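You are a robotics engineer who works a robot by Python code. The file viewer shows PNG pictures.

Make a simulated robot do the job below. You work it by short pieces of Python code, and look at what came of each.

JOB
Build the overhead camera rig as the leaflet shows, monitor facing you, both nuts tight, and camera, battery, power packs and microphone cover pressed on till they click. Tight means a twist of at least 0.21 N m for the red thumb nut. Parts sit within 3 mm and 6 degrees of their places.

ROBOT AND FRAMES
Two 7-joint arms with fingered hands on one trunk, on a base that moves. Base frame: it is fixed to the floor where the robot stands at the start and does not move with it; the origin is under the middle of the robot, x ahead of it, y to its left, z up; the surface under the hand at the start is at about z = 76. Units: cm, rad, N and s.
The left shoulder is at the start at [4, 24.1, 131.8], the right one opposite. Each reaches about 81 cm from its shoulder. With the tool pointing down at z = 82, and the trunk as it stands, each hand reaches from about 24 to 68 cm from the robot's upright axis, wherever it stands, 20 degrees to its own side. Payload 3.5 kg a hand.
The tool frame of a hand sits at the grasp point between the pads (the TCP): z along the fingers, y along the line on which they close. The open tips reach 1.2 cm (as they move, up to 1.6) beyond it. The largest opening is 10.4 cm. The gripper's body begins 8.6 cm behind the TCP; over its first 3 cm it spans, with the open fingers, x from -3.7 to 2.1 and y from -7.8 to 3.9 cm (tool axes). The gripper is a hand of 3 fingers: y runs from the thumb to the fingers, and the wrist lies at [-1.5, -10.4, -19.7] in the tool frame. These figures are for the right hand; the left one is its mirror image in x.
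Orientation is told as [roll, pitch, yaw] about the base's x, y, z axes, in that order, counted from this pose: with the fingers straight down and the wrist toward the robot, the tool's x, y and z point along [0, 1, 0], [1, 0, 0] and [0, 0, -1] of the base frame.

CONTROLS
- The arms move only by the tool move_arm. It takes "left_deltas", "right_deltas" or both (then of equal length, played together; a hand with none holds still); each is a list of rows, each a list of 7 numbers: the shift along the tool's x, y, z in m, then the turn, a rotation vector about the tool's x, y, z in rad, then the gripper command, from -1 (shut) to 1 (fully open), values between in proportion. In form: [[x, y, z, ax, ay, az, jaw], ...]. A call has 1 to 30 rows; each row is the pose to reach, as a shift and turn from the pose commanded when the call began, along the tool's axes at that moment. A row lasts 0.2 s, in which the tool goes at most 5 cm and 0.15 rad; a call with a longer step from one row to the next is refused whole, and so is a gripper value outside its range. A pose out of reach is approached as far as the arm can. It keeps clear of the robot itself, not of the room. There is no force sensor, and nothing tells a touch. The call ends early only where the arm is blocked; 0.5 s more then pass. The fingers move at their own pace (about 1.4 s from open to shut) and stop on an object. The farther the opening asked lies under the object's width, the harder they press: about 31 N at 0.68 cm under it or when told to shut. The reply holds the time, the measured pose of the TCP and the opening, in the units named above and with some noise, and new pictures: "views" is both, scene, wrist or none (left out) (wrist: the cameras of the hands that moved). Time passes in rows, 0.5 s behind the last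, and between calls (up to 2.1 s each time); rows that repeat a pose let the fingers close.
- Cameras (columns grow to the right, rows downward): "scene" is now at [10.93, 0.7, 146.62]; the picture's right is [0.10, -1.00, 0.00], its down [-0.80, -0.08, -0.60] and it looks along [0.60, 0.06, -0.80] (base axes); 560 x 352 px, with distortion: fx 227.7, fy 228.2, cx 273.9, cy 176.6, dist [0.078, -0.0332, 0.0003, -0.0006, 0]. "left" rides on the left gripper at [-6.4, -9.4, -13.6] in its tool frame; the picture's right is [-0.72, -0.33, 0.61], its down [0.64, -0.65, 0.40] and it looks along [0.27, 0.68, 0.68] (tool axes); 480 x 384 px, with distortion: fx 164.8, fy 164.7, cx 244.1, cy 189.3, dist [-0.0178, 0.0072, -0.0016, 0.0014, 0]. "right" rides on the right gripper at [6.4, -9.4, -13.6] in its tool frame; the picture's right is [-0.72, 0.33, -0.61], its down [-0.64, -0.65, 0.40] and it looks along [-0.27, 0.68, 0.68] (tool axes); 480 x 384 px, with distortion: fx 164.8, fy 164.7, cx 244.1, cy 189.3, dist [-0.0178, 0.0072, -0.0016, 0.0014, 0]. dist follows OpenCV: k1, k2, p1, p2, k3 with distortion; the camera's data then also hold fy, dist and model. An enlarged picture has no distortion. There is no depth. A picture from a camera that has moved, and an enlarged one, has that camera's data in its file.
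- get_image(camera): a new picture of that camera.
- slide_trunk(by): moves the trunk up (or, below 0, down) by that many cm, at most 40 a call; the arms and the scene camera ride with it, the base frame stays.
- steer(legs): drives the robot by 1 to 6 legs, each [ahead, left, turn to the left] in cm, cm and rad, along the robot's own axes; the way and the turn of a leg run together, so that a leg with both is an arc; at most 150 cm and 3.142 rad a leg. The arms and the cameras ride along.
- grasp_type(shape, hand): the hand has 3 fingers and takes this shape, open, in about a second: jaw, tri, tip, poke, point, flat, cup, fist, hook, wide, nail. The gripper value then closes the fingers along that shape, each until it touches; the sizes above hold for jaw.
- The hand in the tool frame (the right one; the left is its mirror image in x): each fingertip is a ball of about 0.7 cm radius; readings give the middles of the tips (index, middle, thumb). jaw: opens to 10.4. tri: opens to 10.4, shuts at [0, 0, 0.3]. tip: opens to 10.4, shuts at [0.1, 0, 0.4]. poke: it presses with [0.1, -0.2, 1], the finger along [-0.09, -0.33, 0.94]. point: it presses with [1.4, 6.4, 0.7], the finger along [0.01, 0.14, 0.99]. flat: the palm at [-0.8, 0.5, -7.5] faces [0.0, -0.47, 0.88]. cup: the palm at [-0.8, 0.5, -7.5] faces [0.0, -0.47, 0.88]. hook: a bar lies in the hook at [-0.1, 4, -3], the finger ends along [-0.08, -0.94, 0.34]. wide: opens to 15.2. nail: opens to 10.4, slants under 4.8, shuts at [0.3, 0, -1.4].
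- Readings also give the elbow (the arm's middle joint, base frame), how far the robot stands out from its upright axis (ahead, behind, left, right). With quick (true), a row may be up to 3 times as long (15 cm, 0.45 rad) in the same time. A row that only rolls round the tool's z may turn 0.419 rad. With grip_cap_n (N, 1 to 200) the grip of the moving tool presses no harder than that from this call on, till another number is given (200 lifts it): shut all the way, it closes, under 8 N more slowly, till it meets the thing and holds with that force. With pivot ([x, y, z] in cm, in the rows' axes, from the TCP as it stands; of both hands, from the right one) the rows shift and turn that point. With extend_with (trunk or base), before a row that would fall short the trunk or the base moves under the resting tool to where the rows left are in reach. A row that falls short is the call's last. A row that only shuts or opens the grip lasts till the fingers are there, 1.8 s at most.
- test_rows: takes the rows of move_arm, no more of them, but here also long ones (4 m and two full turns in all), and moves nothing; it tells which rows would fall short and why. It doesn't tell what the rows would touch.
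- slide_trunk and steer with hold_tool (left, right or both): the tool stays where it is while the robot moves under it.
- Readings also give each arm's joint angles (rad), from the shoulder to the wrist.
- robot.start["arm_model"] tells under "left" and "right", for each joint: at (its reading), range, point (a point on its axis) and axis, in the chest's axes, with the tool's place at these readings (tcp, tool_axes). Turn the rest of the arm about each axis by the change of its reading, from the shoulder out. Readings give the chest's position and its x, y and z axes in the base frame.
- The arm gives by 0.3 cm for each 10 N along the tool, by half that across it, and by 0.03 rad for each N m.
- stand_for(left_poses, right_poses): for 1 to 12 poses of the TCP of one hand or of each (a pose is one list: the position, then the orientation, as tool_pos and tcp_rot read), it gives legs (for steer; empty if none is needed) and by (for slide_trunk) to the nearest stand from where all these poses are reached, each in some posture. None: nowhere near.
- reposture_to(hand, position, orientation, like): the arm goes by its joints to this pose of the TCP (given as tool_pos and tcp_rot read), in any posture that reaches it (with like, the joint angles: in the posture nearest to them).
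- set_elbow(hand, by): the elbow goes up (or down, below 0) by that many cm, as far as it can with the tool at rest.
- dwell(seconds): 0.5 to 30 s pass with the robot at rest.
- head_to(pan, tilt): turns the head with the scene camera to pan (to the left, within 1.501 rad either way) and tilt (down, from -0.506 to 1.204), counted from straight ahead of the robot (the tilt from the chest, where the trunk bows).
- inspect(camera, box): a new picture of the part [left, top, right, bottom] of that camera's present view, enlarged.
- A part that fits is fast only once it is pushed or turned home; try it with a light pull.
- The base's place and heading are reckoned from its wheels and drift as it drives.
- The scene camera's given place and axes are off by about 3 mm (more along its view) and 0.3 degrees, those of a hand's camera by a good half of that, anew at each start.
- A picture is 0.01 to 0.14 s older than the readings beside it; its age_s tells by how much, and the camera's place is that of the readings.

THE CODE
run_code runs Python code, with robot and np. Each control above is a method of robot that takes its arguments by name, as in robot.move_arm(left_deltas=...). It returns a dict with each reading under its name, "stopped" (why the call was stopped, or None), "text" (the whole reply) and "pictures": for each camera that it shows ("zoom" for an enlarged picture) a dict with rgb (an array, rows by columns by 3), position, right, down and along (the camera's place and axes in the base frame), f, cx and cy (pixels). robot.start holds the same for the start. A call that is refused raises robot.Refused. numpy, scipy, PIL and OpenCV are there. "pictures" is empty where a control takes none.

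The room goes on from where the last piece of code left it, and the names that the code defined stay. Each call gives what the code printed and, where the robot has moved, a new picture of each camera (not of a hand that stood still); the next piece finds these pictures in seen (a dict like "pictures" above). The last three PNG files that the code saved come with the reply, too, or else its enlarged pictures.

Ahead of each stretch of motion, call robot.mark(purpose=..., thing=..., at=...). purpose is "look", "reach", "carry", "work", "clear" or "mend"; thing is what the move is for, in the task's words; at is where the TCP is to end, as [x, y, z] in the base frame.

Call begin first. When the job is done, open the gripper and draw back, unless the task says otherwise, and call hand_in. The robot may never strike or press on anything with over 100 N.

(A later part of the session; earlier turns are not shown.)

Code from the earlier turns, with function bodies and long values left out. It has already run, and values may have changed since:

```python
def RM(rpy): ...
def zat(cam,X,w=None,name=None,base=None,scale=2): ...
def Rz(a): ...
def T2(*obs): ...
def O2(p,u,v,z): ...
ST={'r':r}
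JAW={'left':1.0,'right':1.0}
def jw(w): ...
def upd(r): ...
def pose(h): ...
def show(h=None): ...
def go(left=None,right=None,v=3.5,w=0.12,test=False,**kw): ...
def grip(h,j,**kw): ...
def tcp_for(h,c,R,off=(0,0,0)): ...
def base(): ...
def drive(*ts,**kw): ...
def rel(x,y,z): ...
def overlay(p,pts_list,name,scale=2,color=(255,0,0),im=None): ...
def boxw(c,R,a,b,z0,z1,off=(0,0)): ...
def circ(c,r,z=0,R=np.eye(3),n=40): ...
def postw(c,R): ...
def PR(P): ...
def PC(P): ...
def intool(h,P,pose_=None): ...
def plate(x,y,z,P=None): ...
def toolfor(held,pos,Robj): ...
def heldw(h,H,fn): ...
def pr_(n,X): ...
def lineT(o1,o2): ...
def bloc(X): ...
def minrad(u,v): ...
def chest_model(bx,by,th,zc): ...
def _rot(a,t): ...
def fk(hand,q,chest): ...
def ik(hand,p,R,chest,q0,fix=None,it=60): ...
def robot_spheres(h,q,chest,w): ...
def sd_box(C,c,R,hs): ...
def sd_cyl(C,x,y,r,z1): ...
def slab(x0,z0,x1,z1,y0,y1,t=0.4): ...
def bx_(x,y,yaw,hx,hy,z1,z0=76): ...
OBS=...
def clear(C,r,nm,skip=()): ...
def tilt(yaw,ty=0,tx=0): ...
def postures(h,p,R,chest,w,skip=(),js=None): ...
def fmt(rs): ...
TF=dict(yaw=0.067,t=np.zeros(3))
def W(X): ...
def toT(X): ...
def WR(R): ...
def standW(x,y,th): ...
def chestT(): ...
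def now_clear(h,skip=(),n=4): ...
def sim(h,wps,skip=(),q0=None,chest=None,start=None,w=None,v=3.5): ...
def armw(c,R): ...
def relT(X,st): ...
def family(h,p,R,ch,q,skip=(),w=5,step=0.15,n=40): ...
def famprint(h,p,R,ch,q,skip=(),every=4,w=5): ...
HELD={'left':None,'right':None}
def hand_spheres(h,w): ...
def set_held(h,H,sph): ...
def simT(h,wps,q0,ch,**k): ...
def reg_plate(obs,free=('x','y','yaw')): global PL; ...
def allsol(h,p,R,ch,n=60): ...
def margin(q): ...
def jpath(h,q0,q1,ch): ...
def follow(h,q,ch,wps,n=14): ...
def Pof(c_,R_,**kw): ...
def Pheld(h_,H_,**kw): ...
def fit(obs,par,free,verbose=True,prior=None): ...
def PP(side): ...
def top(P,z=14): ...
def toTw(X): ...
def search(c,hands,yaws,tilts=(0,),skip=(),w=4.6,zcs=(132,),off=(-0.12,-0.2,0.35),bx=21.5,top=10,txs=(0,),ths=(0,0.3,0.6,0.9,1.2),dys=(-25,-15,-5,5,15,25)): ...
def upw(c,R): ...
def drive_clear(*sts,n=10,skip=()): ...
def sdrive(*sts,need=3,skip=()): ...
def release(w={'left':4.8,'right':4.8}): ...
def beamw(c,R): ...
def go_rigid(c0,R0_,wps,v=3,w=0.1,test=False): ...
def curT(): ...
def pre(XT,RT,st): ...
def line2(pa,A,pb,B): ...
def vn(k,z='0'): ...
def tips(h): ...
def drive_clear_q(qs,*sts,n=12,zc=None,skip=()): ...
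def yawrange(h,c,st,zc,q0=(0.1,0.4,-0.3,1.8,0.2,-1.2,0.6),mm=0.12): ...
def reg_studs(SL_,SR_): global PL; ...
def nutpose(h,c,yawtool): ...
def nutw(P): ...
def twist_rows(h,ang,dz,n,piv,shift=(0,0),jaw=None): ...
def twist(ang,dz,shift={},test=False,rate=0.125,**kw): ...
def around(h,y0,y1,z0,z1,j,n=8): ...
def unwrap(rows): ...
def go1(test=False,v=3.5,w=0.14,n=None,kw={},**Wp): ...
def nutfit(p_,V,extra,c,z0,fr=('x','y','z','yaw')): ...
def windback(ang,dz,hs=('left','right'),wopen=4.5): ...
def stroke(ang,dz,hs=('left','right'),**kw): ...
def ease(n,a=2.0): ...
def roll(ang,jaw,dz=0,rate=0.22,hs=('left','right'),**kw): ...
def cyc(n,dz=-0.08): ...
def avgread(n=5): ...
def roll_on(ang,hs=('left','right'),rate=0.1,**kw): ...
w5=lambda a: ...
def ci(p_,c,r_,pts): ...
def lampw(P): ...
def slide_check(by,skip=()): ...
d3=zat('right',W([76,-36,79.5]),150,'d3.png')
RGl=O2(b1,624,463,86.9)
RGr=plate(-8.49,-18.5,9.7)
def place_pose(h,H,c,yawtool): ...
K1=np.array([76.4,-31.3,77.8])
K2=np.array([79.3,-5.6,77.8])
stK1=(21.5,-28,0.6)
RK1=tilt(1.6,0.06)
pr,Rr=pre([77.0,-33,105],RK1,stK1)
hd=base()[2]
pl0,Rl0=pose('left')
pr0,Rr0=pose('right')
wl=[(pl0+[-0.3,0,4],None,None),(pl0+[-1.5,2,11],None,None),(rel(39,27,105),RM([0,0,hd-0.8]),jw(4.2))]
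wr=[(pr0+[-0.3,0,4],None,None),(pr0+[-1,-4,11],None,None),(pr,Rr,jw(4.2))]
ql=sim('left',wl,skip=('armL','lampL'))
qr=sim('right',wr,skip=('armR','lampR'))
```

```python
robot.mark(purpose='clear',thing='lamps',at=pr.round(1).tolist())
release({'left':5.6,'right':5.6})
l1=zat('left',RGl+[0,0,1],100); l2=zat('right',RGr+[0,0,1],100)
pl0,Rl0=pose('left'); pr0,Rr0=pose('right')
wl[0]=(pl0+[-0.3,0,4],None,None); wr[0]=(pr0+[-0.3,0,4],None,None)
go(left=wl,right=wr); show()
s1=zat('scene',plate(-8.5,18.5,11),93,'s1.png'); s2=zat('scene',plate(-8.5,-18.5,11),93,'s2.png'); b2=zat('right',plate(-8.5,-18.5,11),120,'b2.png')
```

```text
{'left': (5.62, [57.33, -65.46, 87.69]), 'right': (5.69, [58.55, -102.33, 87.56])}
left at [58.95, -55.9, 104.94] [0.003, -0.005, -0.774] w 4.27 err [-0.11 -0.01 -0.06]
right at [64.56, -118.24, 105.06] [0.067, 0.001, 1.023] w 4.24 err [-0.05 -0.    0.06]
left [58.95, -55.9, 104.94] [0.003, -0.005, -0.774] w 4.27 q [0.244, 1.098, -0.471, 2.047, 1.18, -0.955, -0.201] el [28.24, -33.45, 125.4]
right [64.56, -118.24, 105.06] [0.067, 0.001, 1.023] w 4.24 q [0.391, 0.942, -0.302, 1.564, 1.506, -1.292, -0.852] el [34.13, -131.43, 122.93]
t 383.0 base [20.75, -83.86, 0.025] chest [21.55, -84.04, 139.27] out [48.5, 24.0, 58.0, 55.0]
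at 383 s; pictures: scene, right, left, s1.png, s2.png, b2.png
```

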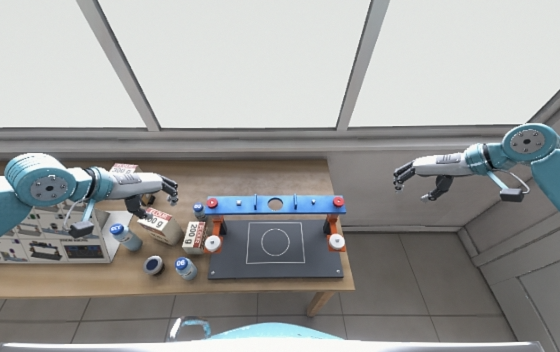

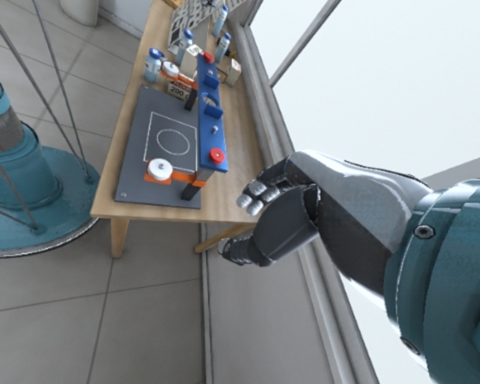

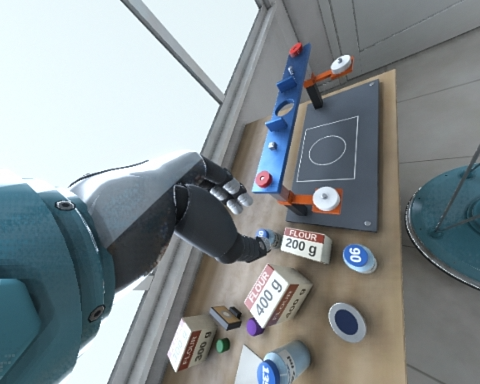

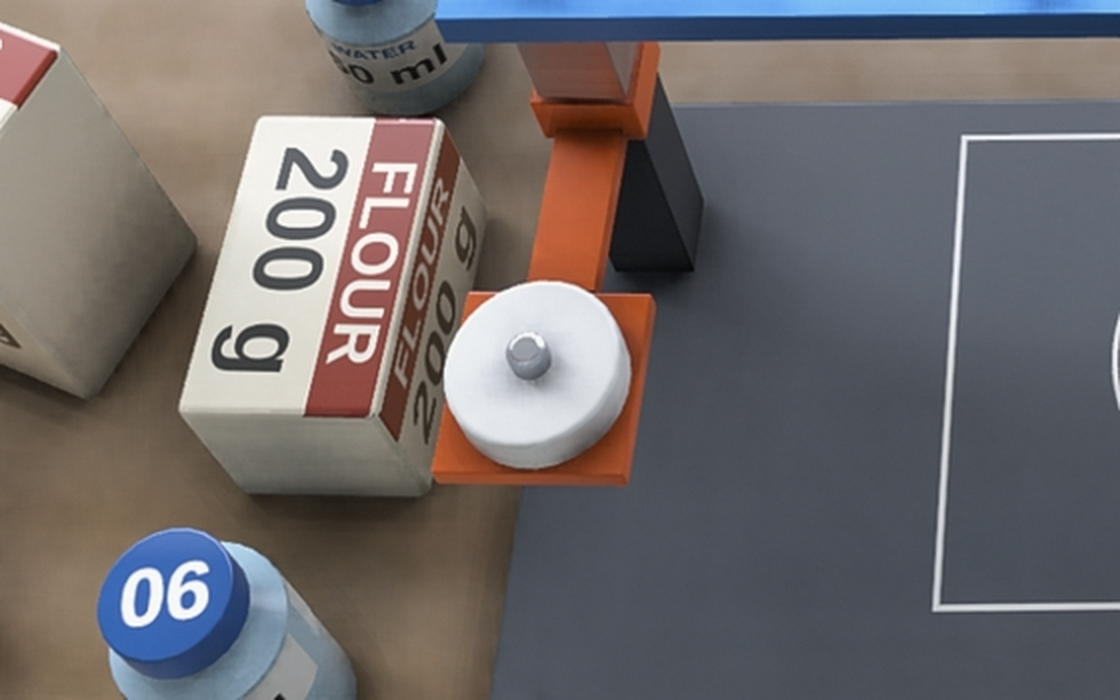

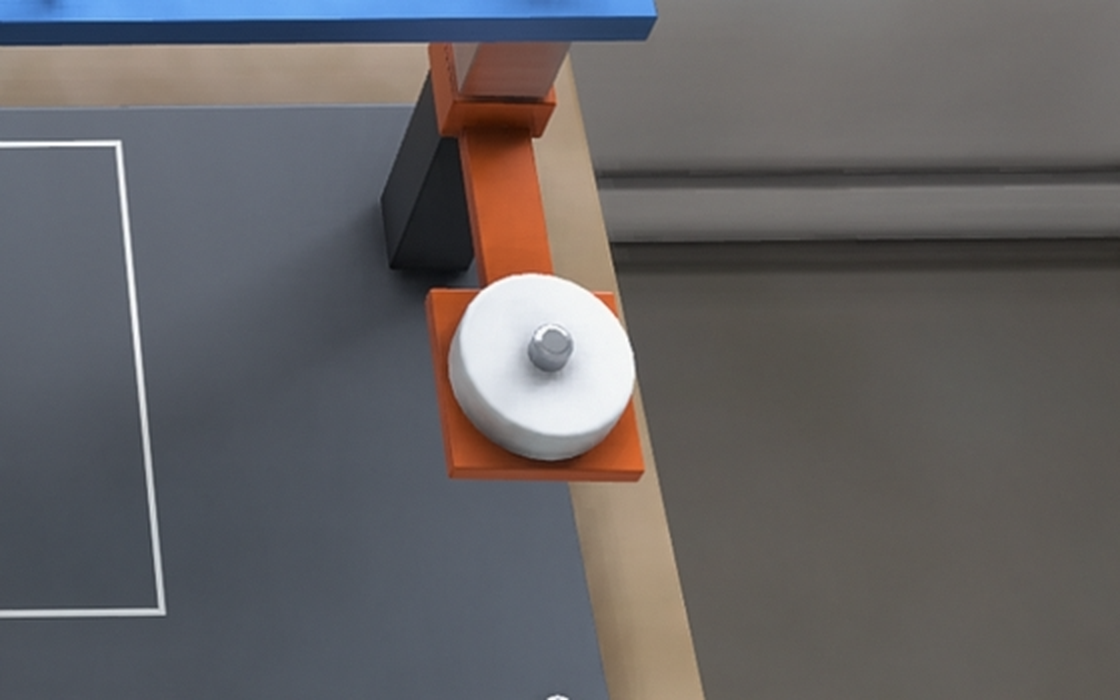

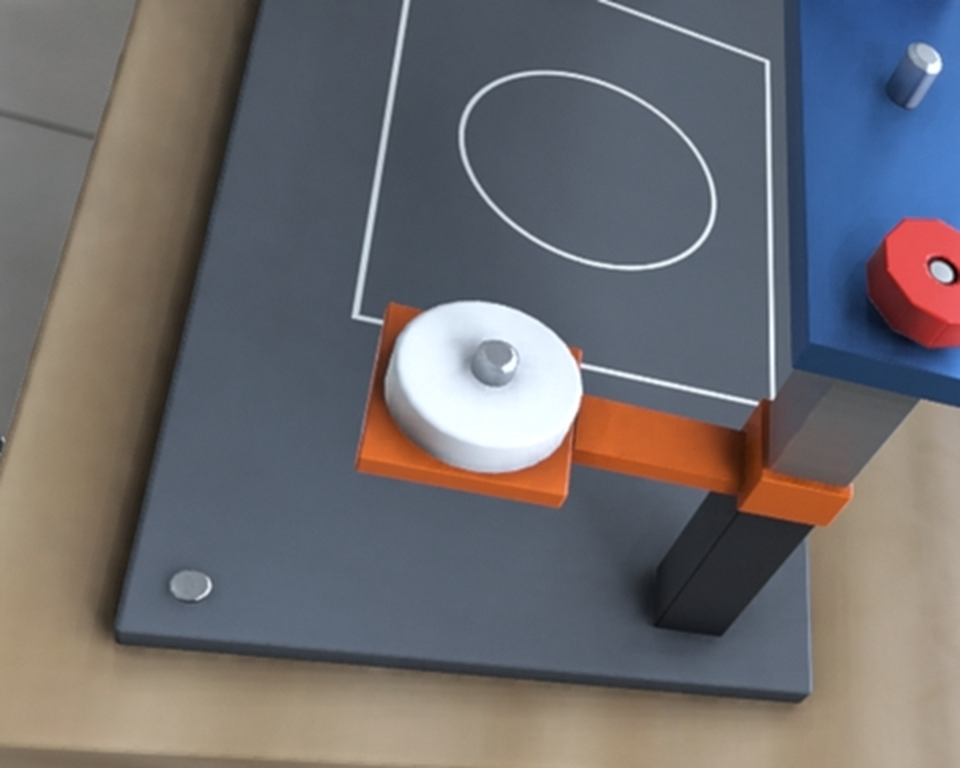

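```python
robot.mark(purpose='reach',thing='green power pack',at=W(K1).round(1).tolist())
sdrive((17,-55,0.35),stK1); print(curT(),toT(pose('right')[0]),toT(pose('left')[0])); slide_check(-11)
c1=zat('right',W([76,-34,79]),130,'c1.png')
```

```text
drive clear (6.2, 'walls', 'hand', 'right') max base x 21.5
left [40.08, 18.28, 104.8] [0.003, -0.005, -0.175] w 4.29 q [0.244, 1.098, -0.473, 2.047, 1.176, -0.953, -0.201] el [1.9, 19.1, 125.25]
right [79.91, -30.23, 105.02] [0.064, 0.001, 1.622] w 4.24 q [0.389, 0.944, -0.302, 1.566, 1.504, -1.29, -0.852] el [62.09, -58.66, 122.95]
t 386.9 base [24.43, -27.03, 0.623] chest [25.04, -26.09, 139.27] out [48.5, 24.0, 58.0, 54.9]
[ 21.286 -29.55    0.593] [ 76.647 -34.394 105.02 ] [ 38.273  15.276 104.8  ]
left [(np.float64(-1.3), (18.3, 'leaflet', 'hand')), (np.float64(-0.9), (18.3, 'leaflet', 'hand')), (np.float64(-0.4), (18.3, 'leaflet', 'hand')), (np.float64(-0.1), (18.3, 'leaflet', 'hand')), (np.float64(0.1), (18.3, 'leaflet', 'hand'))]
right [(np.float64(-1.1), (7.1, 'leaflet', 'hand')), (np.float64(-0.7), (7.1, 'leaflet', 'hand')), (np.float64(-0.3), (7.1, 'leaflet', 'hand')), (np.float64(0.1), (7.1, 'leaflet', 'hand')), (np.float64(0.3), (7.1, 'leaflet', 'hand'))]
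at 387 s; pictures: scene, right, left, c1.png
```

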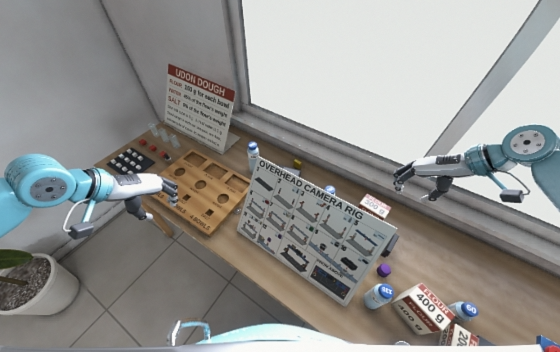

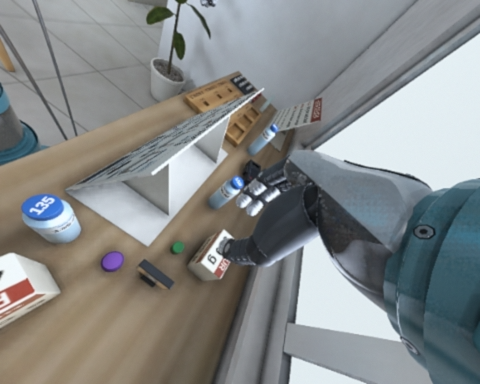

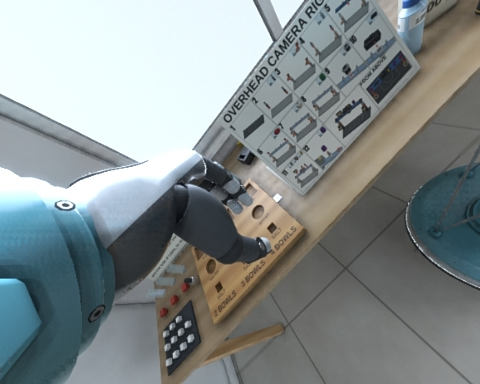

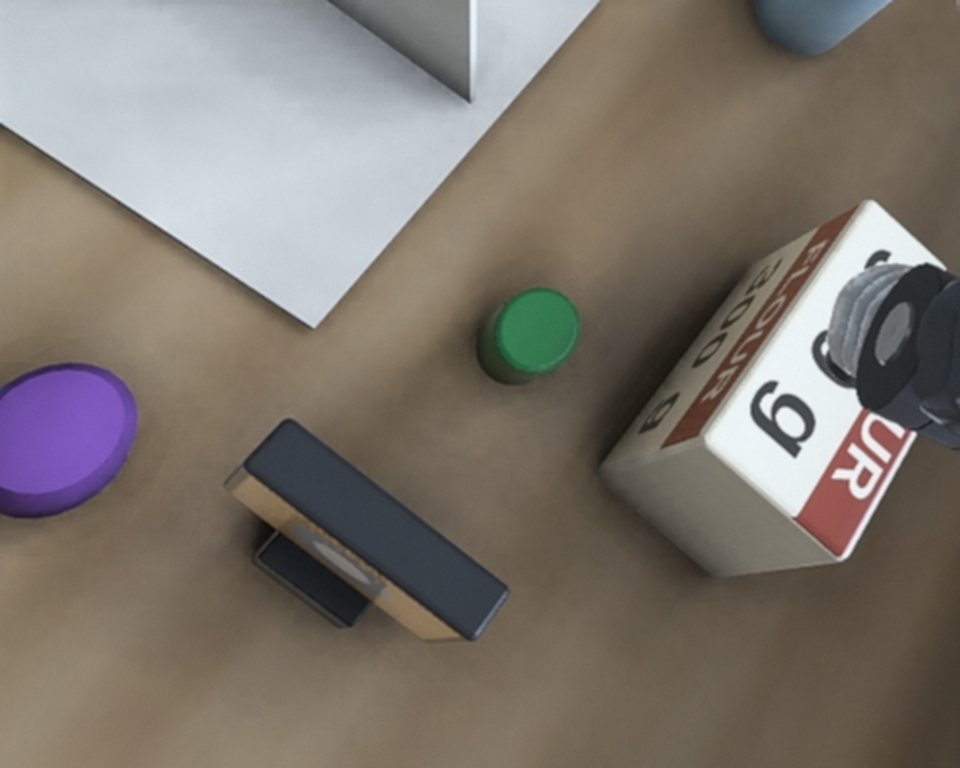

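```python
r=upd(robot.slide_trunk(by=-11)); show(); now_clear('right')
c2=zat('right',W([76,-34,79]),150,'c2.png')
```

```text
left [40.02, 18.1, 93.91] [0.004, -0.005, -0.175] w 4.29 q [0.262, 1.178, -0.503, 2.112, 1.171, -0.883, -0.145] el [1.85, 20.33, 116.21]
right [79.94, -30.2, 94.05] [0.064, 0.002, 1.621] w 4.24 q [0.346, 0.962, -0.227, 1.641, 1.501, -1.29, -0.831] el [62.51, -59.04, 111.82]
t 388.9 base [24.42, -26.99, 0.624] chest [26.31, -25.06, 128.33] out [48.5, 24.0, 59.0, 55.4]
right clear [(7.1, 'leaflet', 'hand'), (8.0, 'fl300', 'hand'), (9.9, 'postL', 'elbow'), (10.7, 'mon', 'hand')] q [0.346, 0.962, -0.227, 1.641, 1.501, -1.29, -0.831]
at 389 s; pictures: scene, right, left, c2.png
```

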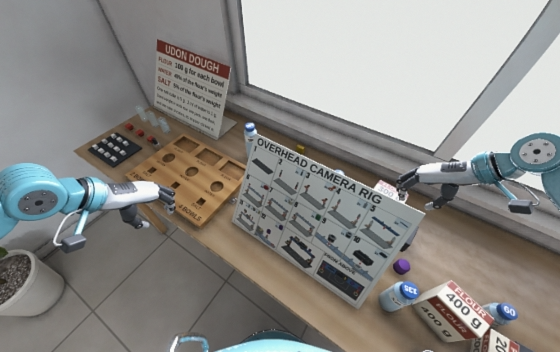

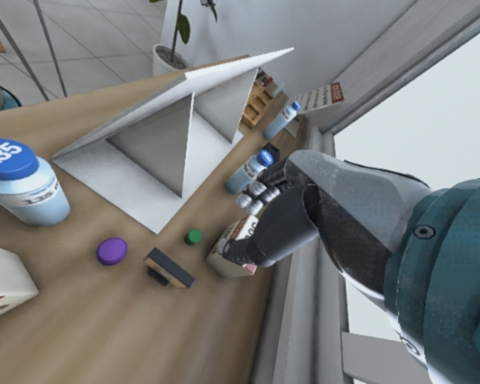

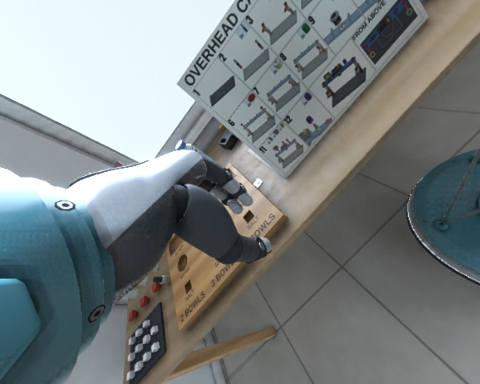

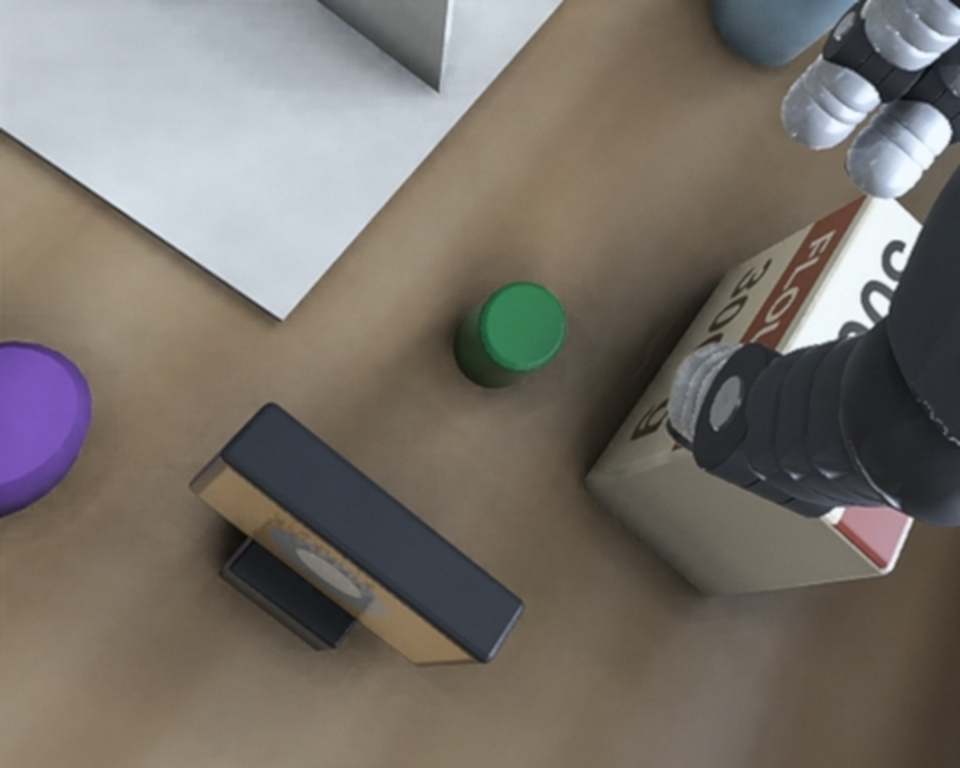

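```python
o=ci(c2,'0,0,0','R',[(524,282),(550,291),(566,322),(556,356),(525,374),(493,362),(479,330),(492,296)])+ci(c2,'0,0,76.15-z','R',[(454,345),(461,370),(480,385),(497,387),(459,325)])
o+=ci(c1,'0,0,0','R',[(542,288),(568,298),(581,325),(568,360),(532,375),(503,361),(496,338),(510,303)])+ci(c1,'0,0,76.15-z','R',[(477,346),(484,370),(500,382),(515,384)])
X0=W([76.4,-31.3,78.7]); PK=fit(o,dict(x=X0[0],y=X0[1],z=78.7,yaw=0,R=1.25),['x','y','z','R']); print(toT(PC(PK)))
od=ci(d3,'0,0,0','R',[(500,170),(560,182),(595,212),(604,240),(585,273),(540,283),(480,272),(440,240),(435,210),(455,180)])+ci(d3,'0,0,76.15-z','R',[(432,275),(445,307),(480,332),(525,340),(570,328),(592,305)])
fit(od,PK,['x','y','z','R'])
om=[(c2,'-a,b,0',272,402),(c2,'-a,-b,0',221,455),(c2,'a,-b,0',485,663),(c2,'a,b,0',524,607),(c2,'-a,-b,-hs',190,487),(c2,'a,-b,-hs',418,663),(c2,'-f,-g,76.15-z+hf',221,572),(c2,'f,-g,76.15-z+hf',330,647),(c2,'f,-g,76.15-z',318,649),
(c1,'-a,b,0',289,418),(c1,'-a,-b,0',243,465),(c1,'a,-b,0',473,641),(c1,'a,b,0',510,592),(c1,'-a,-b,-hs',223,486),(c1,'a,-b,-hs',425,641),(c1,'-f,-g,76.15-z+hf',253,559),(c1,'f,-g,76.15-z+hf',349,627)]
X0=W([75.9,-38,82.3]); MN=fit(om,dict(x=X0[0],y=X0[1],z=82.3,yaw=-0.08,a=3.6,b=0.7,hs=4,f=1.8,g=1.5,hf=0.6),['x','y','z','yaw','a','b','hs','f','g','hf']); print(toT(PC(MN)),MN['yaw']-TF['yaw'])
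print('flour',toT(O2(c2,586,480,76.15)),toT(O2(c2,705,594,76.15)),toT(T2((c1,843,562),(c2,888,575))[0]),toT(T2((c1,868,199),(c2,868,195))[0]),'leaflet base corner',toT(O2(c2,282,321,76.4)))
```

```text
x=79.560(0.01) y=-27.660(0.015) z=78.233(0.049) R=1.317(0.008) | rms 0.069 max 0.19@20
[ 76.373 -31.815  78.233]
x=79.112(0.009) y=-27.579(0.024) z=78.359(0.043) R=1.306(0.009) | rms 0.011 max 0.03@5
x=78.900(0.016) y=-34.734(0.024) z=82.247(0.133) yaw=-0.069(0.002) a=3.560(0.018) b=0.634(0.009) hs=5.128(0.09) f=1.558(0.014) g=1.427(0.024) hf=0.690(0.152) | rms 0.090 max 0.19@6
[ 75.504 -38.867  82.247] -0.09852042726801968
flour [ 80.734 -33.696  76.15 ] [ 85.789 -34.515  76.15 ] [ 86.71  -34.158  84.112] [ 82.731 -23.613  82.578] leaflet base corner [ 70.94  -34.727  76.4  ]
at 389 s; pictures: none, as the robot has not moved
```

```python
PK=fit(o[:13],dict(PK,z=78.35,R=1.31),['x','y']); print(toT(PC(PK)))
MN2=fit(om[:9],MN,['x','y','yaw']); print(toT(PC(MN2)))
cm=toT(PC(MN2)); OBS['mon']=('box',[cm[0],cm[1],79.2],Rz(-0.1),[3.6,0.68,3.1]); OBS['fl300']=('box',[83.75,-29.7,80.6],Rz(-0.12),[2.7,4.4,4.5])
K1=np.r_[toT(PC(PK))[:2],77.5]; OBS['pack1']=('cyl',*K1[:2],1.35,78.4)
for ty in(0,0.06):
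  for tx in(0,0.1,-0.1):
    R=tilt(1.6,ty,tx); p=tcp_for('right',K1,R,(-0.15,-0.1,0.35)); s=hand_spheres('right',3.9)
    print(ty,tx,[min(clear(p+[0,0,dz]+s[:,:3]@R.T,s[:,3],['hand']*(len(s)-3)+['cam']*3,('pack1',))[i] for dz in(0,3,6,10,15)) for i in (0,1,2)])
```

```text
x=79.427(0.012) y=-27.721(0.011) | rms 0.019 max 0.06@11
[ 76.239 -31.872  78.35 ]
x=78.795(0.01) y=-34.736(0.008) yaw=-0.068(0.003) | rms 0.048 max 0.10@6
[ 75.399 -38.865  82.247]
0 0 [(1.1, 'mon', 'hand'), (2.0, 'fl300', 'hand'), (4.4, 'support', 'hand')]
0 0.1 [(1.5, 'mon', 'hand'), (2.1, 'fl300', 'hand'), (4.3, 'support', 'hand')]
0 -0.1 [(0.3, 'mon', 'hand'), (1.8, 'fl300', 'hand'), (4.1, 'fl400', 'cam')]
0.06 0 [(1.1, 'mon', 'hand'), (1.5, 'fl300', 'hand'), (4.4, 'support', 'hand')]
0.06 0.1 [(1.5, 'mon', 'hand'), (1.6, 'fl300', 'hand'), (4.3, 'support', 'hand')]
0.06 -0.1 [(0.4, 'mon', 'hand'), (1.3, 'fl300', 'hand'), (4.5, 'support', 'hand')]
at 389 s; pictures: none, as the robot has not moved
```

```python
RK1=tilt(1.6,0); pK1=tcp_for('right',K1,RK1,(-0.17,-0.05,0.35))
wr=[(W(pK1+[0,0.3,8]),WR(RK1),jw(3.9)),(W(pK1+[0,0.1,2.5]),WR(RK1),jw(3.9)),(W(pK1),WR(RK1),jw(3.8))]
sim('right',wr,skip=('pack1',)); go(right=wr,v=2.2); grip('right',-1,grip_cap_n=14)
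c3=zat('right',pose('right')[0],100,'c3.png')
```

```text
sim right end q [ 0.32  0.69 -0.36  1.26  1.36 -1.02 -1.17] [(1.0, 'mon', 'hand', [76.0, -32.0, 78.0]), (2.0, 'fl300', 'hand', [76.0, -32.0, 78.0]), (4.5, 'support', 'hand', [76.0, -32.0, 78.0]), (5.5, 'fl400', 'cam', [76.0, -32.0, 78.0])]
right at [79.12, -27.74, 77.66] [-0.002, 0.0, 1.629] w 3.88 err [-0.13 -0.06 -0.19]
right grip 2.11 [79.12, -27.74, 77.68] [-0.002, 0.0, 1.629] [[0.6, 1.8, 0.36], [-1.08, 1.67, 0.43], [0.05, -1.74, 0.28]]
at 393 s; pictures: scene, right, c3.png
```

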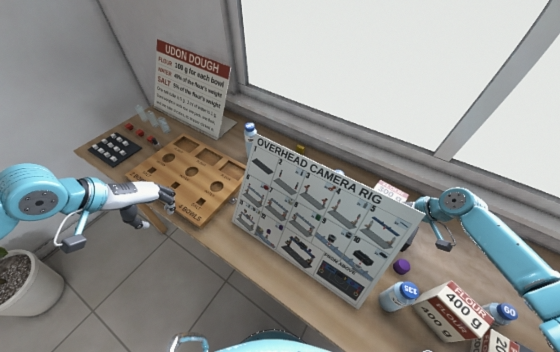

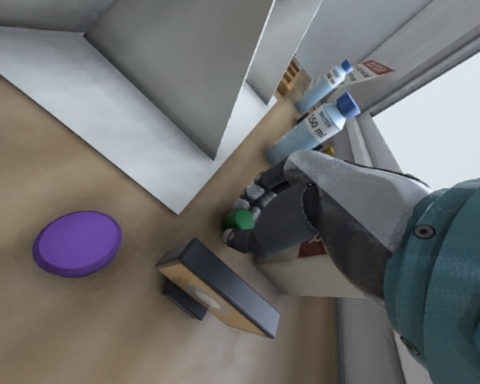

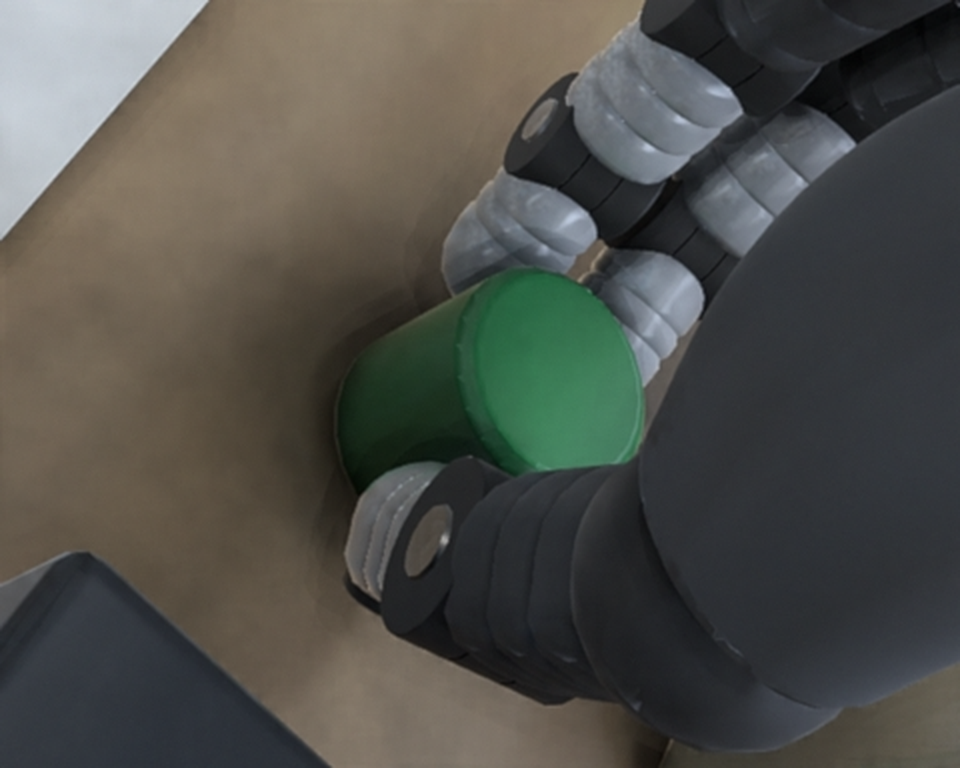

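```python
PACK=dict(R=1.31,H=2.2,ch=0.13)
o3=ci(c3,'0,0,-ch','R',[(460,325),(458,360),(470,410),(495,455),(525,268),(580,285),(625,332),(644,400)])+ci(c3,'0,0,-H','R',[(336,410),(338,445),(355,490),(350,368)])
P_=fit(o3,dict(PK,**PACK),['x','y','z','H']); HP={'right':intool('right',P_)}
OBS.pop('pack1'); HELD['right']=np.array([[-0.2,0,0.3,1.5]])
K2=np.array([79.3,-5.6,77.5])
for st,yaw,zc in(((21.5,-5,-1.1),-1.75,130),((21.5,0,-1.0),-1.75,130),((21.5,-9,-1.2),-1.85,130),((21.5,5,-1.0),-1.7,128)):
    R=tilt(yaw,0); p=tcp_for('left',K2,R,(-0.17,-0.05,0.35)); print(st,yaw,zc)
    famprint('left',p,R,chest_model(*st,zc),np.array([-0.3,1.3,-0.5,1.3,1.5,-0.5,-0.8]),skip=('pack2','b150','cam'),every=4,w=3.9)
```

```text
x=79.655(0.064) y=-27.300(0.127) z=78.175(0.158) H=2.643(0.059) | rms 0.008 max 0.02@0
right in tool: origin [-0.56  0.41 -0.49] rot vs upright [-0.     0.002 -1.629]
(21.5, -5, -1.1) -1.75 130
   q [-0.19  1.31 -0.66  1.3   2.79 -0.49 -1.96] elbow [ 70.  15. 120.] [(6.0, 'support', 'hand'), (6.9, 'leaflet', 'fore')]
   q [-0.38  1.21 -0.31  1.3   2.43 -0.55 -1.73] elbow [ 69.  17. 118.] [(5.9, 'leaflet', 'fore'), (6.0, 'support', 'hand')]
   q [-0.44  1.03 -0.    1.3   2.03 -0.71 -1.53] elbow [ 66.  18. 115.] [(4.2, 'leaflet', 'fore'), (6.0, 'support', 'hand')]
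   q [-0.39  0.8   0.29  1.3   1.64 -0.95 -1.44] elbow [ 62.  18. 110.] [(1.8, 'leaflet', 'fore'), (6.0, 'support', 'hand')]
   q [-0.25  0.55  0.57  1.3   1.3  -1.24 -1.47] elbow [ 58.  15. 106.] [(-1.0, 'leaflet', 'fore'), (6.0, 'support', 'hand')]
   q [-0.05  0.35  0.86  1.3   0.97 -1.5  -1.59] elbow [ 55.   9. 102.] [(-3.4, 'leaflet', 'fore'), (6.0, 'support', 'hand')]
   q [ 0.17  0.22  1.16  1.3   0.61 -1.69 -1.79] elbow [ 55.   3. 101.] [(-3.5, 'leaflet', 'fore'), (3.2, 'support', 'fore')]
   q [ 0.41  0.15  1.46  1.3   0.24 -1.8  -2.03] elbow [ 56.  -4. 102.] [(-3.9, 'leaflet', 'fore'), (3.1, 'support', 'fore')]
   q [ 0.65  0.16  1.75  1.3  -0.14 -1.82 -2.29] elbow [ 59.  -8. 105.] [(-4.6, 'leaflet', 'fore'), (6.0, 'support', 'hand')]
   q [ 0.88  0.24  2.05  1.3  -0.52 -1.73 -2.54] elbow [ 62. -11. 109.] [(-2.0, 'leaflet', 'fore'), (6.0, 'support', 'hand')]
   q [ 1.1   0.39  2.34  1.3  -0.87 -1.56 -2.75] elbow [ 67. -12. 114.] [(3.1, 'leaflet', 'fore'), (6.0, 'support', 'hand')]
(21.5, 0, -1.0) -1.75 130
   q [ 0.73  1.22 -1.58  1.24  2.8  -0.43 -1.83] elbow [ 71.  18. 120.] [(6.0, 'support', 'hand'), (7.3, 'leaflet', 'fore')]
   q [ 0.47  1.2  -1.2   1.24  2.48 -0.48 -1.63] elbow [ 70.  19. 118.] [(6.0, 'support', 'hand'), (6.9, 'leaflet', 'fore')]
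   q [ 0.22  1.14 -0.8   1.24  2.17 -0.57 -1.46] elbow [ 69.  20. 116.] [(6.0, 'leaflet', 'fore'), (6.0, 'support', 'hand')]
   q [ 0.03  1.01 -0.4   1.24  1.85 -0.72 -1.34] elbow [ 66.  21. 113.] [(4.8, 'leaflet', 'fore'), (6.0, 'support', 'hand')]
   q [-0.04  0.8  -0.02  1.24  1.52 -0.95 -1.3 ] elbow [ 63.  21. 109.] [(3.0, 'leaflet', 'fore'), (6.0, 'support', 'hand')]
   q [ 0.01  0.55  0.32  1.24  1.19 -1.21 -1.37] elbow [ 59.  17. 105.] [(0.6, 'leaflet', 'fore'), (6.0, 'support', 'hand')]
   q [ 0.14  0.33  0.64  1.24  0.86 -1.45 -1.51] elbow [ 56.  12. 102.] [(-2.7, 'leaflet', 'fore'), (6.0, 'support', 'hand')]
   q [ 0.32  0.16  0.97  1.24  0.51 -1.62 -1.72] elbow [ 55.   6. 102.] [(-3.5, 'leaflet', 'fore'), (4.6, 'support', 'fore')]
   q [ 0.54  0.06  1.3   1.24  0.15 -1.7  -1.96] elbow [ 56.  -0. 104.] [(-3.7, 'leaflet', 'fore'), (3.9, 'support', 'fore')]
   q [ 0.77  0.03  1.63  1.24 -0.21 -1.69 -2.21] elbow [ 58.  -5. 107.] [(-3.6, 'leaflet', 'fore'), (6.0, 'support', 'hand')]
   q [ 0.99  0.09  1.97  1.24 -0.56 -1.6  -2.44] elbow [ 61.  -7. 111.] [(-1.3, 'leaflet', 'fore'), (6.0, 'support', 'hand')]
   q [ 1.2   0.22  2.3   1.24 -0.9  -1.42 -2.64] elbow [ 65.  -7. 116.] [(3.0, 'leaflet', 'fore'), (6.0, 'support', 'hand')]
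(21.5, -9, -1.2) -1.85 130
   q [-0.77  1.21 -0.08  1.24  2.78 -0.65 -2.13] elbow [ 69.  12. 120.] [(5.7, 'support', 'hand'), (6.9, 'leaflet', 'fore')]
   q [-0.76  1.04  0.16  1.24  2.34 -0.76 -1.88] elbow [ 67.  14. 118.] [(4.9, 'leaflet', 'fore'), (5.7, 'support', 'hand')]
   q [-0.66  0.83  0.41  1.24  1.92 -0.96 -1.72] elbow [ 63.  14. 113.] [(1.9, 'leaflet', 'fore'), (5.7, 'support', 'hand')]
   q [-0.49  0.61  0.67  1.24  1.54 -1.22 -1.67] elbow [ 59.  12. 109.] [(-1.8, 'leaflet', 'fore'), (5.7, 'support', 'hand')]
   q [-0.28  0.44  0.94  1.24  1.18 -1.49 -1.73] elbow [ 57.   8. 104.] [(-3.6, 'leaflet', 'fore'), (5.7, 'support', 'hand')]
   q [-0.04  0.32  1.23  1.24  0.81 -1.72 -1.88] elbow [ 56.   2. 102.] [(-4.0, 'leaflet', 'fore'), (3.9, 'support', 'fore')]
   q [ 0.2   0.27  1.51  1.24  0.43 -1.87 -2.09] elbow [ 57.  -4. 102.] [(-4.7, 'leaflet', 'fore'), (3.0, 'support', 'elbow')]
   q [ 0.44  0.29  1.79  1.24  0.02 -1.92 -2.34] elbow [ 59.  -9. 103.] [(-3.7, 'leaflet', 'fore'), (4.7, 'support', 'elbow')]
   q [ 0.66  0.37  2.05  1.24 -0.39 -1.88 -2.59] elbow [ 63. -13. 107.] [(-3.2, 'leaflet', 'elbow'), (5.7, 'support', 'hand')]
   q [ 0.88  0.5   2.32  1.24 -0.78 -1.73 -2.81] elbow [ 67. -14. 111.] [(1.0, 'leaflet', 'elbow'), (5.7, 'support', 'hand')]
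(21.5, 5, -1.0) -1.7 128
   q [ 1.04  1.19 -1.88  1.32  2.8  -0.32 -1.67] elbow [ 73.  20. 119.] [(6.1, 'support', 'hand'), (7.5, 'b180', 'wrist')]
   q [ 0.81  1.2  -1.53  1.32  2.45 -0.37 -1.42] elbow [ 72.  21. 118.] [(6.1, 'support', 'hand'), (7.3, 'leaflet', 'fore')]
   q [ 0.54  1.17 -1.14  1.32  2.15 -0.45 -1.24] elbow [ 71.  23. 116.] [(6.1, 'support', 'hand'), (6.9, 'leaflet', 'fore')]
   q [ 0.28  1.09 -0.73  1.32  1.86 -0.58 -1.11] elbow [ 69.  24. 113.] [(6.1, 'support', 'hand'), (6.3, 'leaflet', 'fore')]
   q [ 0.11  0.93 -0.32  1.32  1.57 -0.78 -1.07] elbow [ 66.  24. 109.] [(5.1, 'leaflet', 'fore'), (5.9, 'b180', 'fore')]
   q [ 0.06  0.69  0.06  1.32  1.28 -1.04 -1.11] elbow [ 62.  23. 105.] [(3.5, 'leaflet', 'fore'), (5.2, 'b180', 'fore')]
   q [ 0.13  0.43  0.39  1.32  0.98 -1.3  -1.25] elbow [ 58.  18. 101.] [(0.9, 'leaflet', 'fore'), (6.0, 'b180', 'fore')]
   q [ 0.27  0.2   0.71  1.32  0.66 -1.51 -1.44] elbow [ 55.  12. 100.] [(-2.9, 'leaflet', 'fore'), (6.1, 'support', 'hand')]
   q [ 0.47  0.04  1.04  1.32  0.32 -1.64 -1.68] elbow [ 54.   5. 101.] [(-3.6, 'leaflet', 'fore'), (3.6, 'support', 'fore')]
   q [ 0.69 -0.05  1.37  1.32 -0.02 -1.68 -1.94] elbow [ 55.  -0. 104.] [(-4.1, 'leaflet', 'fore'), (3.9, 'support', 'fore')]
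   q [ 0.93 -0.05  1.72  1.32 -0.36 -1.63 -2.2 ] elbow [ 57.  -4. 108.] [(-4.2, 'leaflet', 'fore'), (6.1, 'support', 'hand')]
   q [ 1.17  0.02  2.06  1.32 -0.68 -1.5  -2.43] elbow [ 61.  -6. 113.] [(-0.4, 'leaflet', 'fore'), (6.1, 'support', 'hand')]
   q [ 1.37  0.18  2.4   1.32 -0.99 -1.29 -2.62] elbow [ 65.  -5. 118.] [(3.8, 'leaflet', 'fore'), (6.1, 'support', 'hand')]
at 393 s; pictures: none, as the robot has not moved
```

```python
robot.mark(purpose='carry',thing='green power pack',at=plate(-8.5,-18.5,13).round(1).tolist())
pr0,Rr0=pose('right')
go(right=[(pr0+[0,0.15,4],None,None),(pr0+[0,0.2,11],None,None)],v=2.5)
r=upd(robot.slide_trunk(by=22)); show()
stK2=(21.5,5,-1.0); RK2=tilt(-1.7,0)
pl,Rl=pre([79.6,-4.8,108.5],RK2,stK2); hd=base()[2]
wl=[(pl,Rl,jw(4.0))]; wr=[(rel(42,-26,113),RM([0,0,hd+0.9]),None)]
ql=sim('left',wl); qr=sim('right',wr)
drive_clear_q({'left':ql,'right':qr},stK2); drive_clear_q({'left':ql,'right':qr},(20,3,-1.0))
```

```text
right at [79.39, -27.59, 88.69] [-0.002, 0.0, 1.629] w 2.07 err [ 0.27 -0.05  0.01]
left [40.03, 18.08, 115.76] [0.003, -0.003, -0.175] w 4.29 q [0.309, 1.121, -0.574, 2.018, 1.196, -0.915, -0.192] el [1.98, 19.65, 137.31]
right [79.2, -27.54, 110.66] [-0.002, 0.0, 1.629] w 2.07 q [0.356, 0.817, -0.353, 1.497, 1.361, -1.182, -0.915] el [60.74, -56.51, 131.11]
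t 398.7 base [24.43, -26.99, 0.624] chest [24.43, -26.59, 150.46] out [49.0, 24.0, 58.1, 52.5]
sim left end q [ 0.15  1.19 -0.49  1.5   1.71 -0.74 -0.88] [(29.4, 'leaflet', 'hand', [38.0, 16.0, 115.0]), (33.8, 'support', 'hand', [38.0, 16.0, 115.0]), (42.1, 'b180', 'hand', [38.0, 16.0, 115.0]), (50.7, 'b150', 'hand', [38.0, 16.0, 115.0])]
sim right end q [ 0.28  0.81 -0.38  1.81  1.16 -1.14 -0.51] [(8.8, 'leaflet', 'hand', [71.0, -28.0, 113.0]), (17.8, 'window', 'wrist', [75.0, -31.0, 111.0]), (21.1, 'support', 'hand', [71.0, -28.0, 113.0]), (23.6, 'b150', 'hand', [75.0, -31.0, 111.0])]
left (6.6, 'leaflet', 'hand') right (8.3, 'leaflet', 'hand') max x 21.5
left (5.6, 'leaflet', 'hand') right (8.3, 'leaflet', 'hand') max x 20.8
at 399 s; pictures: scene, right, left
```

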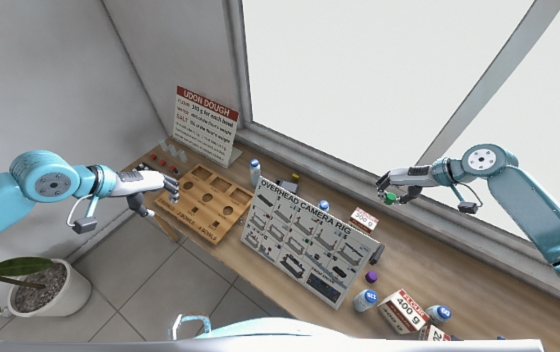

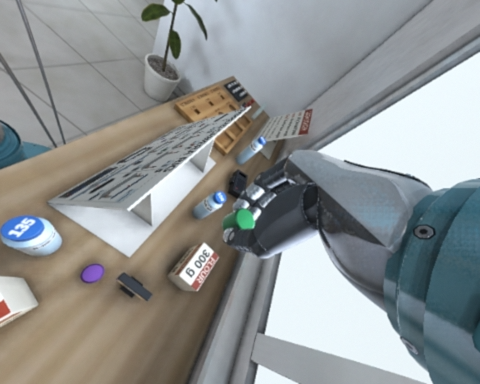

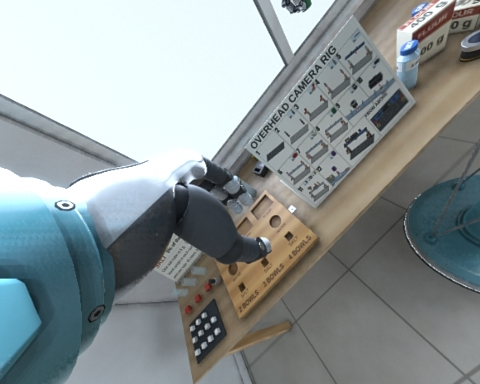

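```python
robot.mark(purpose='reach',thing='second green power pack',at=W(K2).round(1).tolist())
go(left=wl); sdrive(stK2); print(curT(),toT(pose('left')[0])); slide_check(-20)
c1=zat('left',W([80,-8,78]),150,'c1.png')
```

```text
left at [31.03, 31.55, 108.51] [-0.002, -0.007, -0.08] w 4.13 err [-0.1   0.    0.01]
drive clear (6.5, 'leaflet', 'hand', 'left') max base x 21.5
left [81.68, -1.82, 108.44] [-0.001, -0.007, -1.693] w 4.13 q [0.133, 1.187, -0.468, 1.499, 1.717, -0.745, -0.895] el [70.09, 30.28, 138.32]
right [20.53, -47.59, 110.76] [-0.002, -0.001, 0.018] w 1.88 q [0.356, 0.817, -0.353, 1.499, 1.361, -1.182, -0.913] el [-7.71, -27.54, 131.15]
t 405.3 base [23.56, 7.02, -0.99] chest [23.69, 7.13, 150.29] out [49.0, 24.0, 58.9, 52.5]
[21.427  4.511 -1.02 ] [ 79.259  -6.049 108.44 ]
left [(np.float64(-1.3), (1.5, 'b150', 'hand')), (np.float64(-0.9), (1.5, 'b150', 'hand')), (np.float64(-0.4), (1.5, 'b150', 'hand')), (np.float64(-0.0), (1.5, 'b150', 'hand')), (np.float64(0.3), (1.5, 'b150', 'hand'))]
right [(np.float64(-1.2), (28.3, 'b90', 'hand')), (np.float64(-0.7), (28.3, 'b90', 'hand')), (np.float64(-0.3), (28.3, 'b90', 'hand')), (np.float64(0.0), (28.3, 'b90', 'hand')), (np.float64(0.3), (28.3, 'b90', 'hand'))]
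at 405 s; pictures: scene, right, left, c1.png
```

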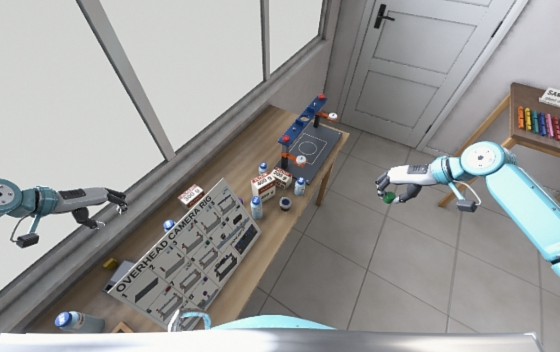

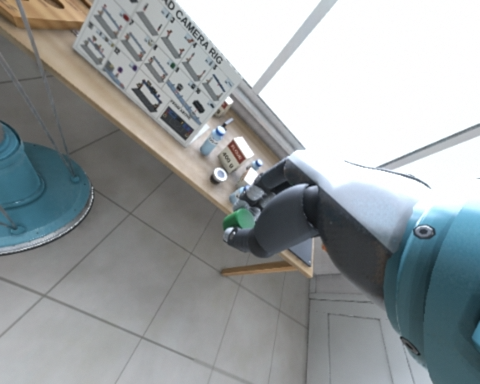

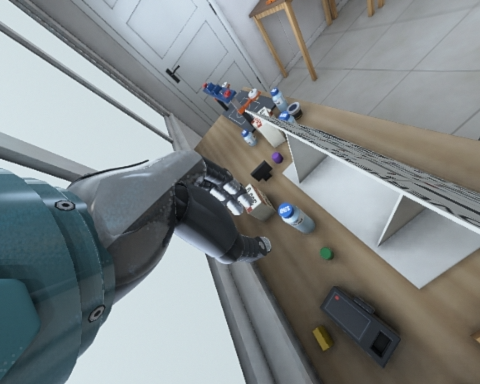

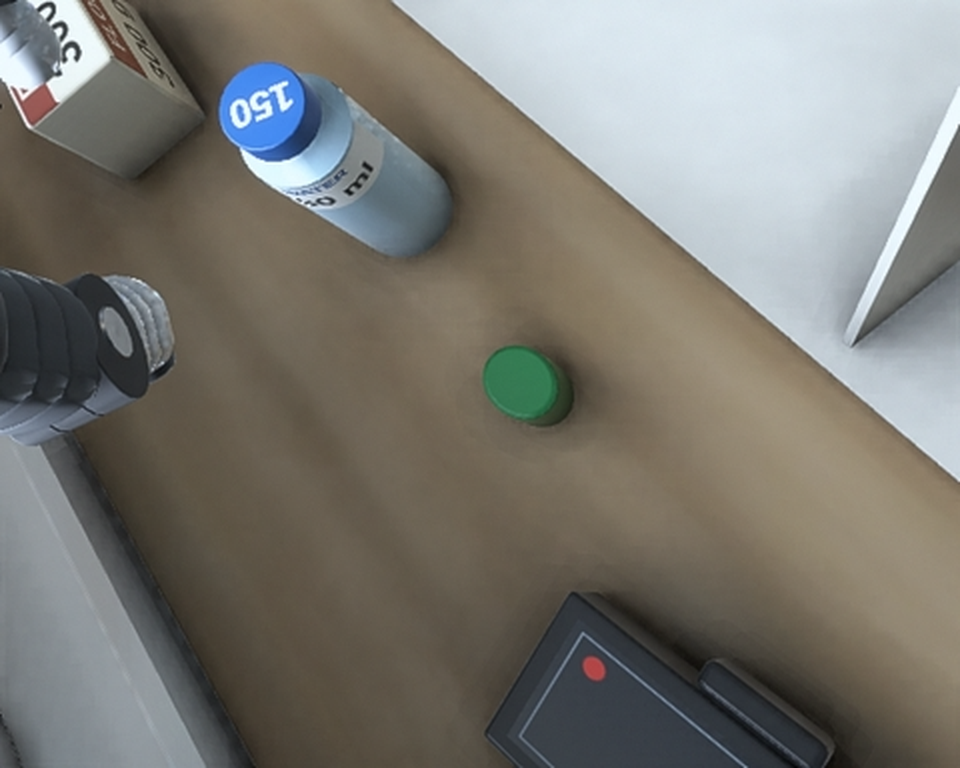

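```python
print('pack2',toT(O2(c1,519,382,78.5)),'bottle top',toT(O2(c1,263,104,90.7)),'bottom',toT(O2(c1,408,211,76.15)))
print(ST['r']['right_fingertips']); c4=zat('right',pose('right')[0],100,'c4.png'); s1=zat('scene',pose('right')[0],93,'s1.png'); e4=zat('left',W([85,5,78]),130,'e4.png')
```

```text
pack2 [78.786 -7.042 78.5  ] bottle top [ 77.363 -15.297  90.7  ] bottom [ 77.405 -15.419  76.15 ]
[[0.62, 1.7, 0.49], [-0.98, 1.58, 0.43], [-0.02, -1.64, 0.32]]
at 405 s; pictures: c4.png, s1.png, e4.png
```

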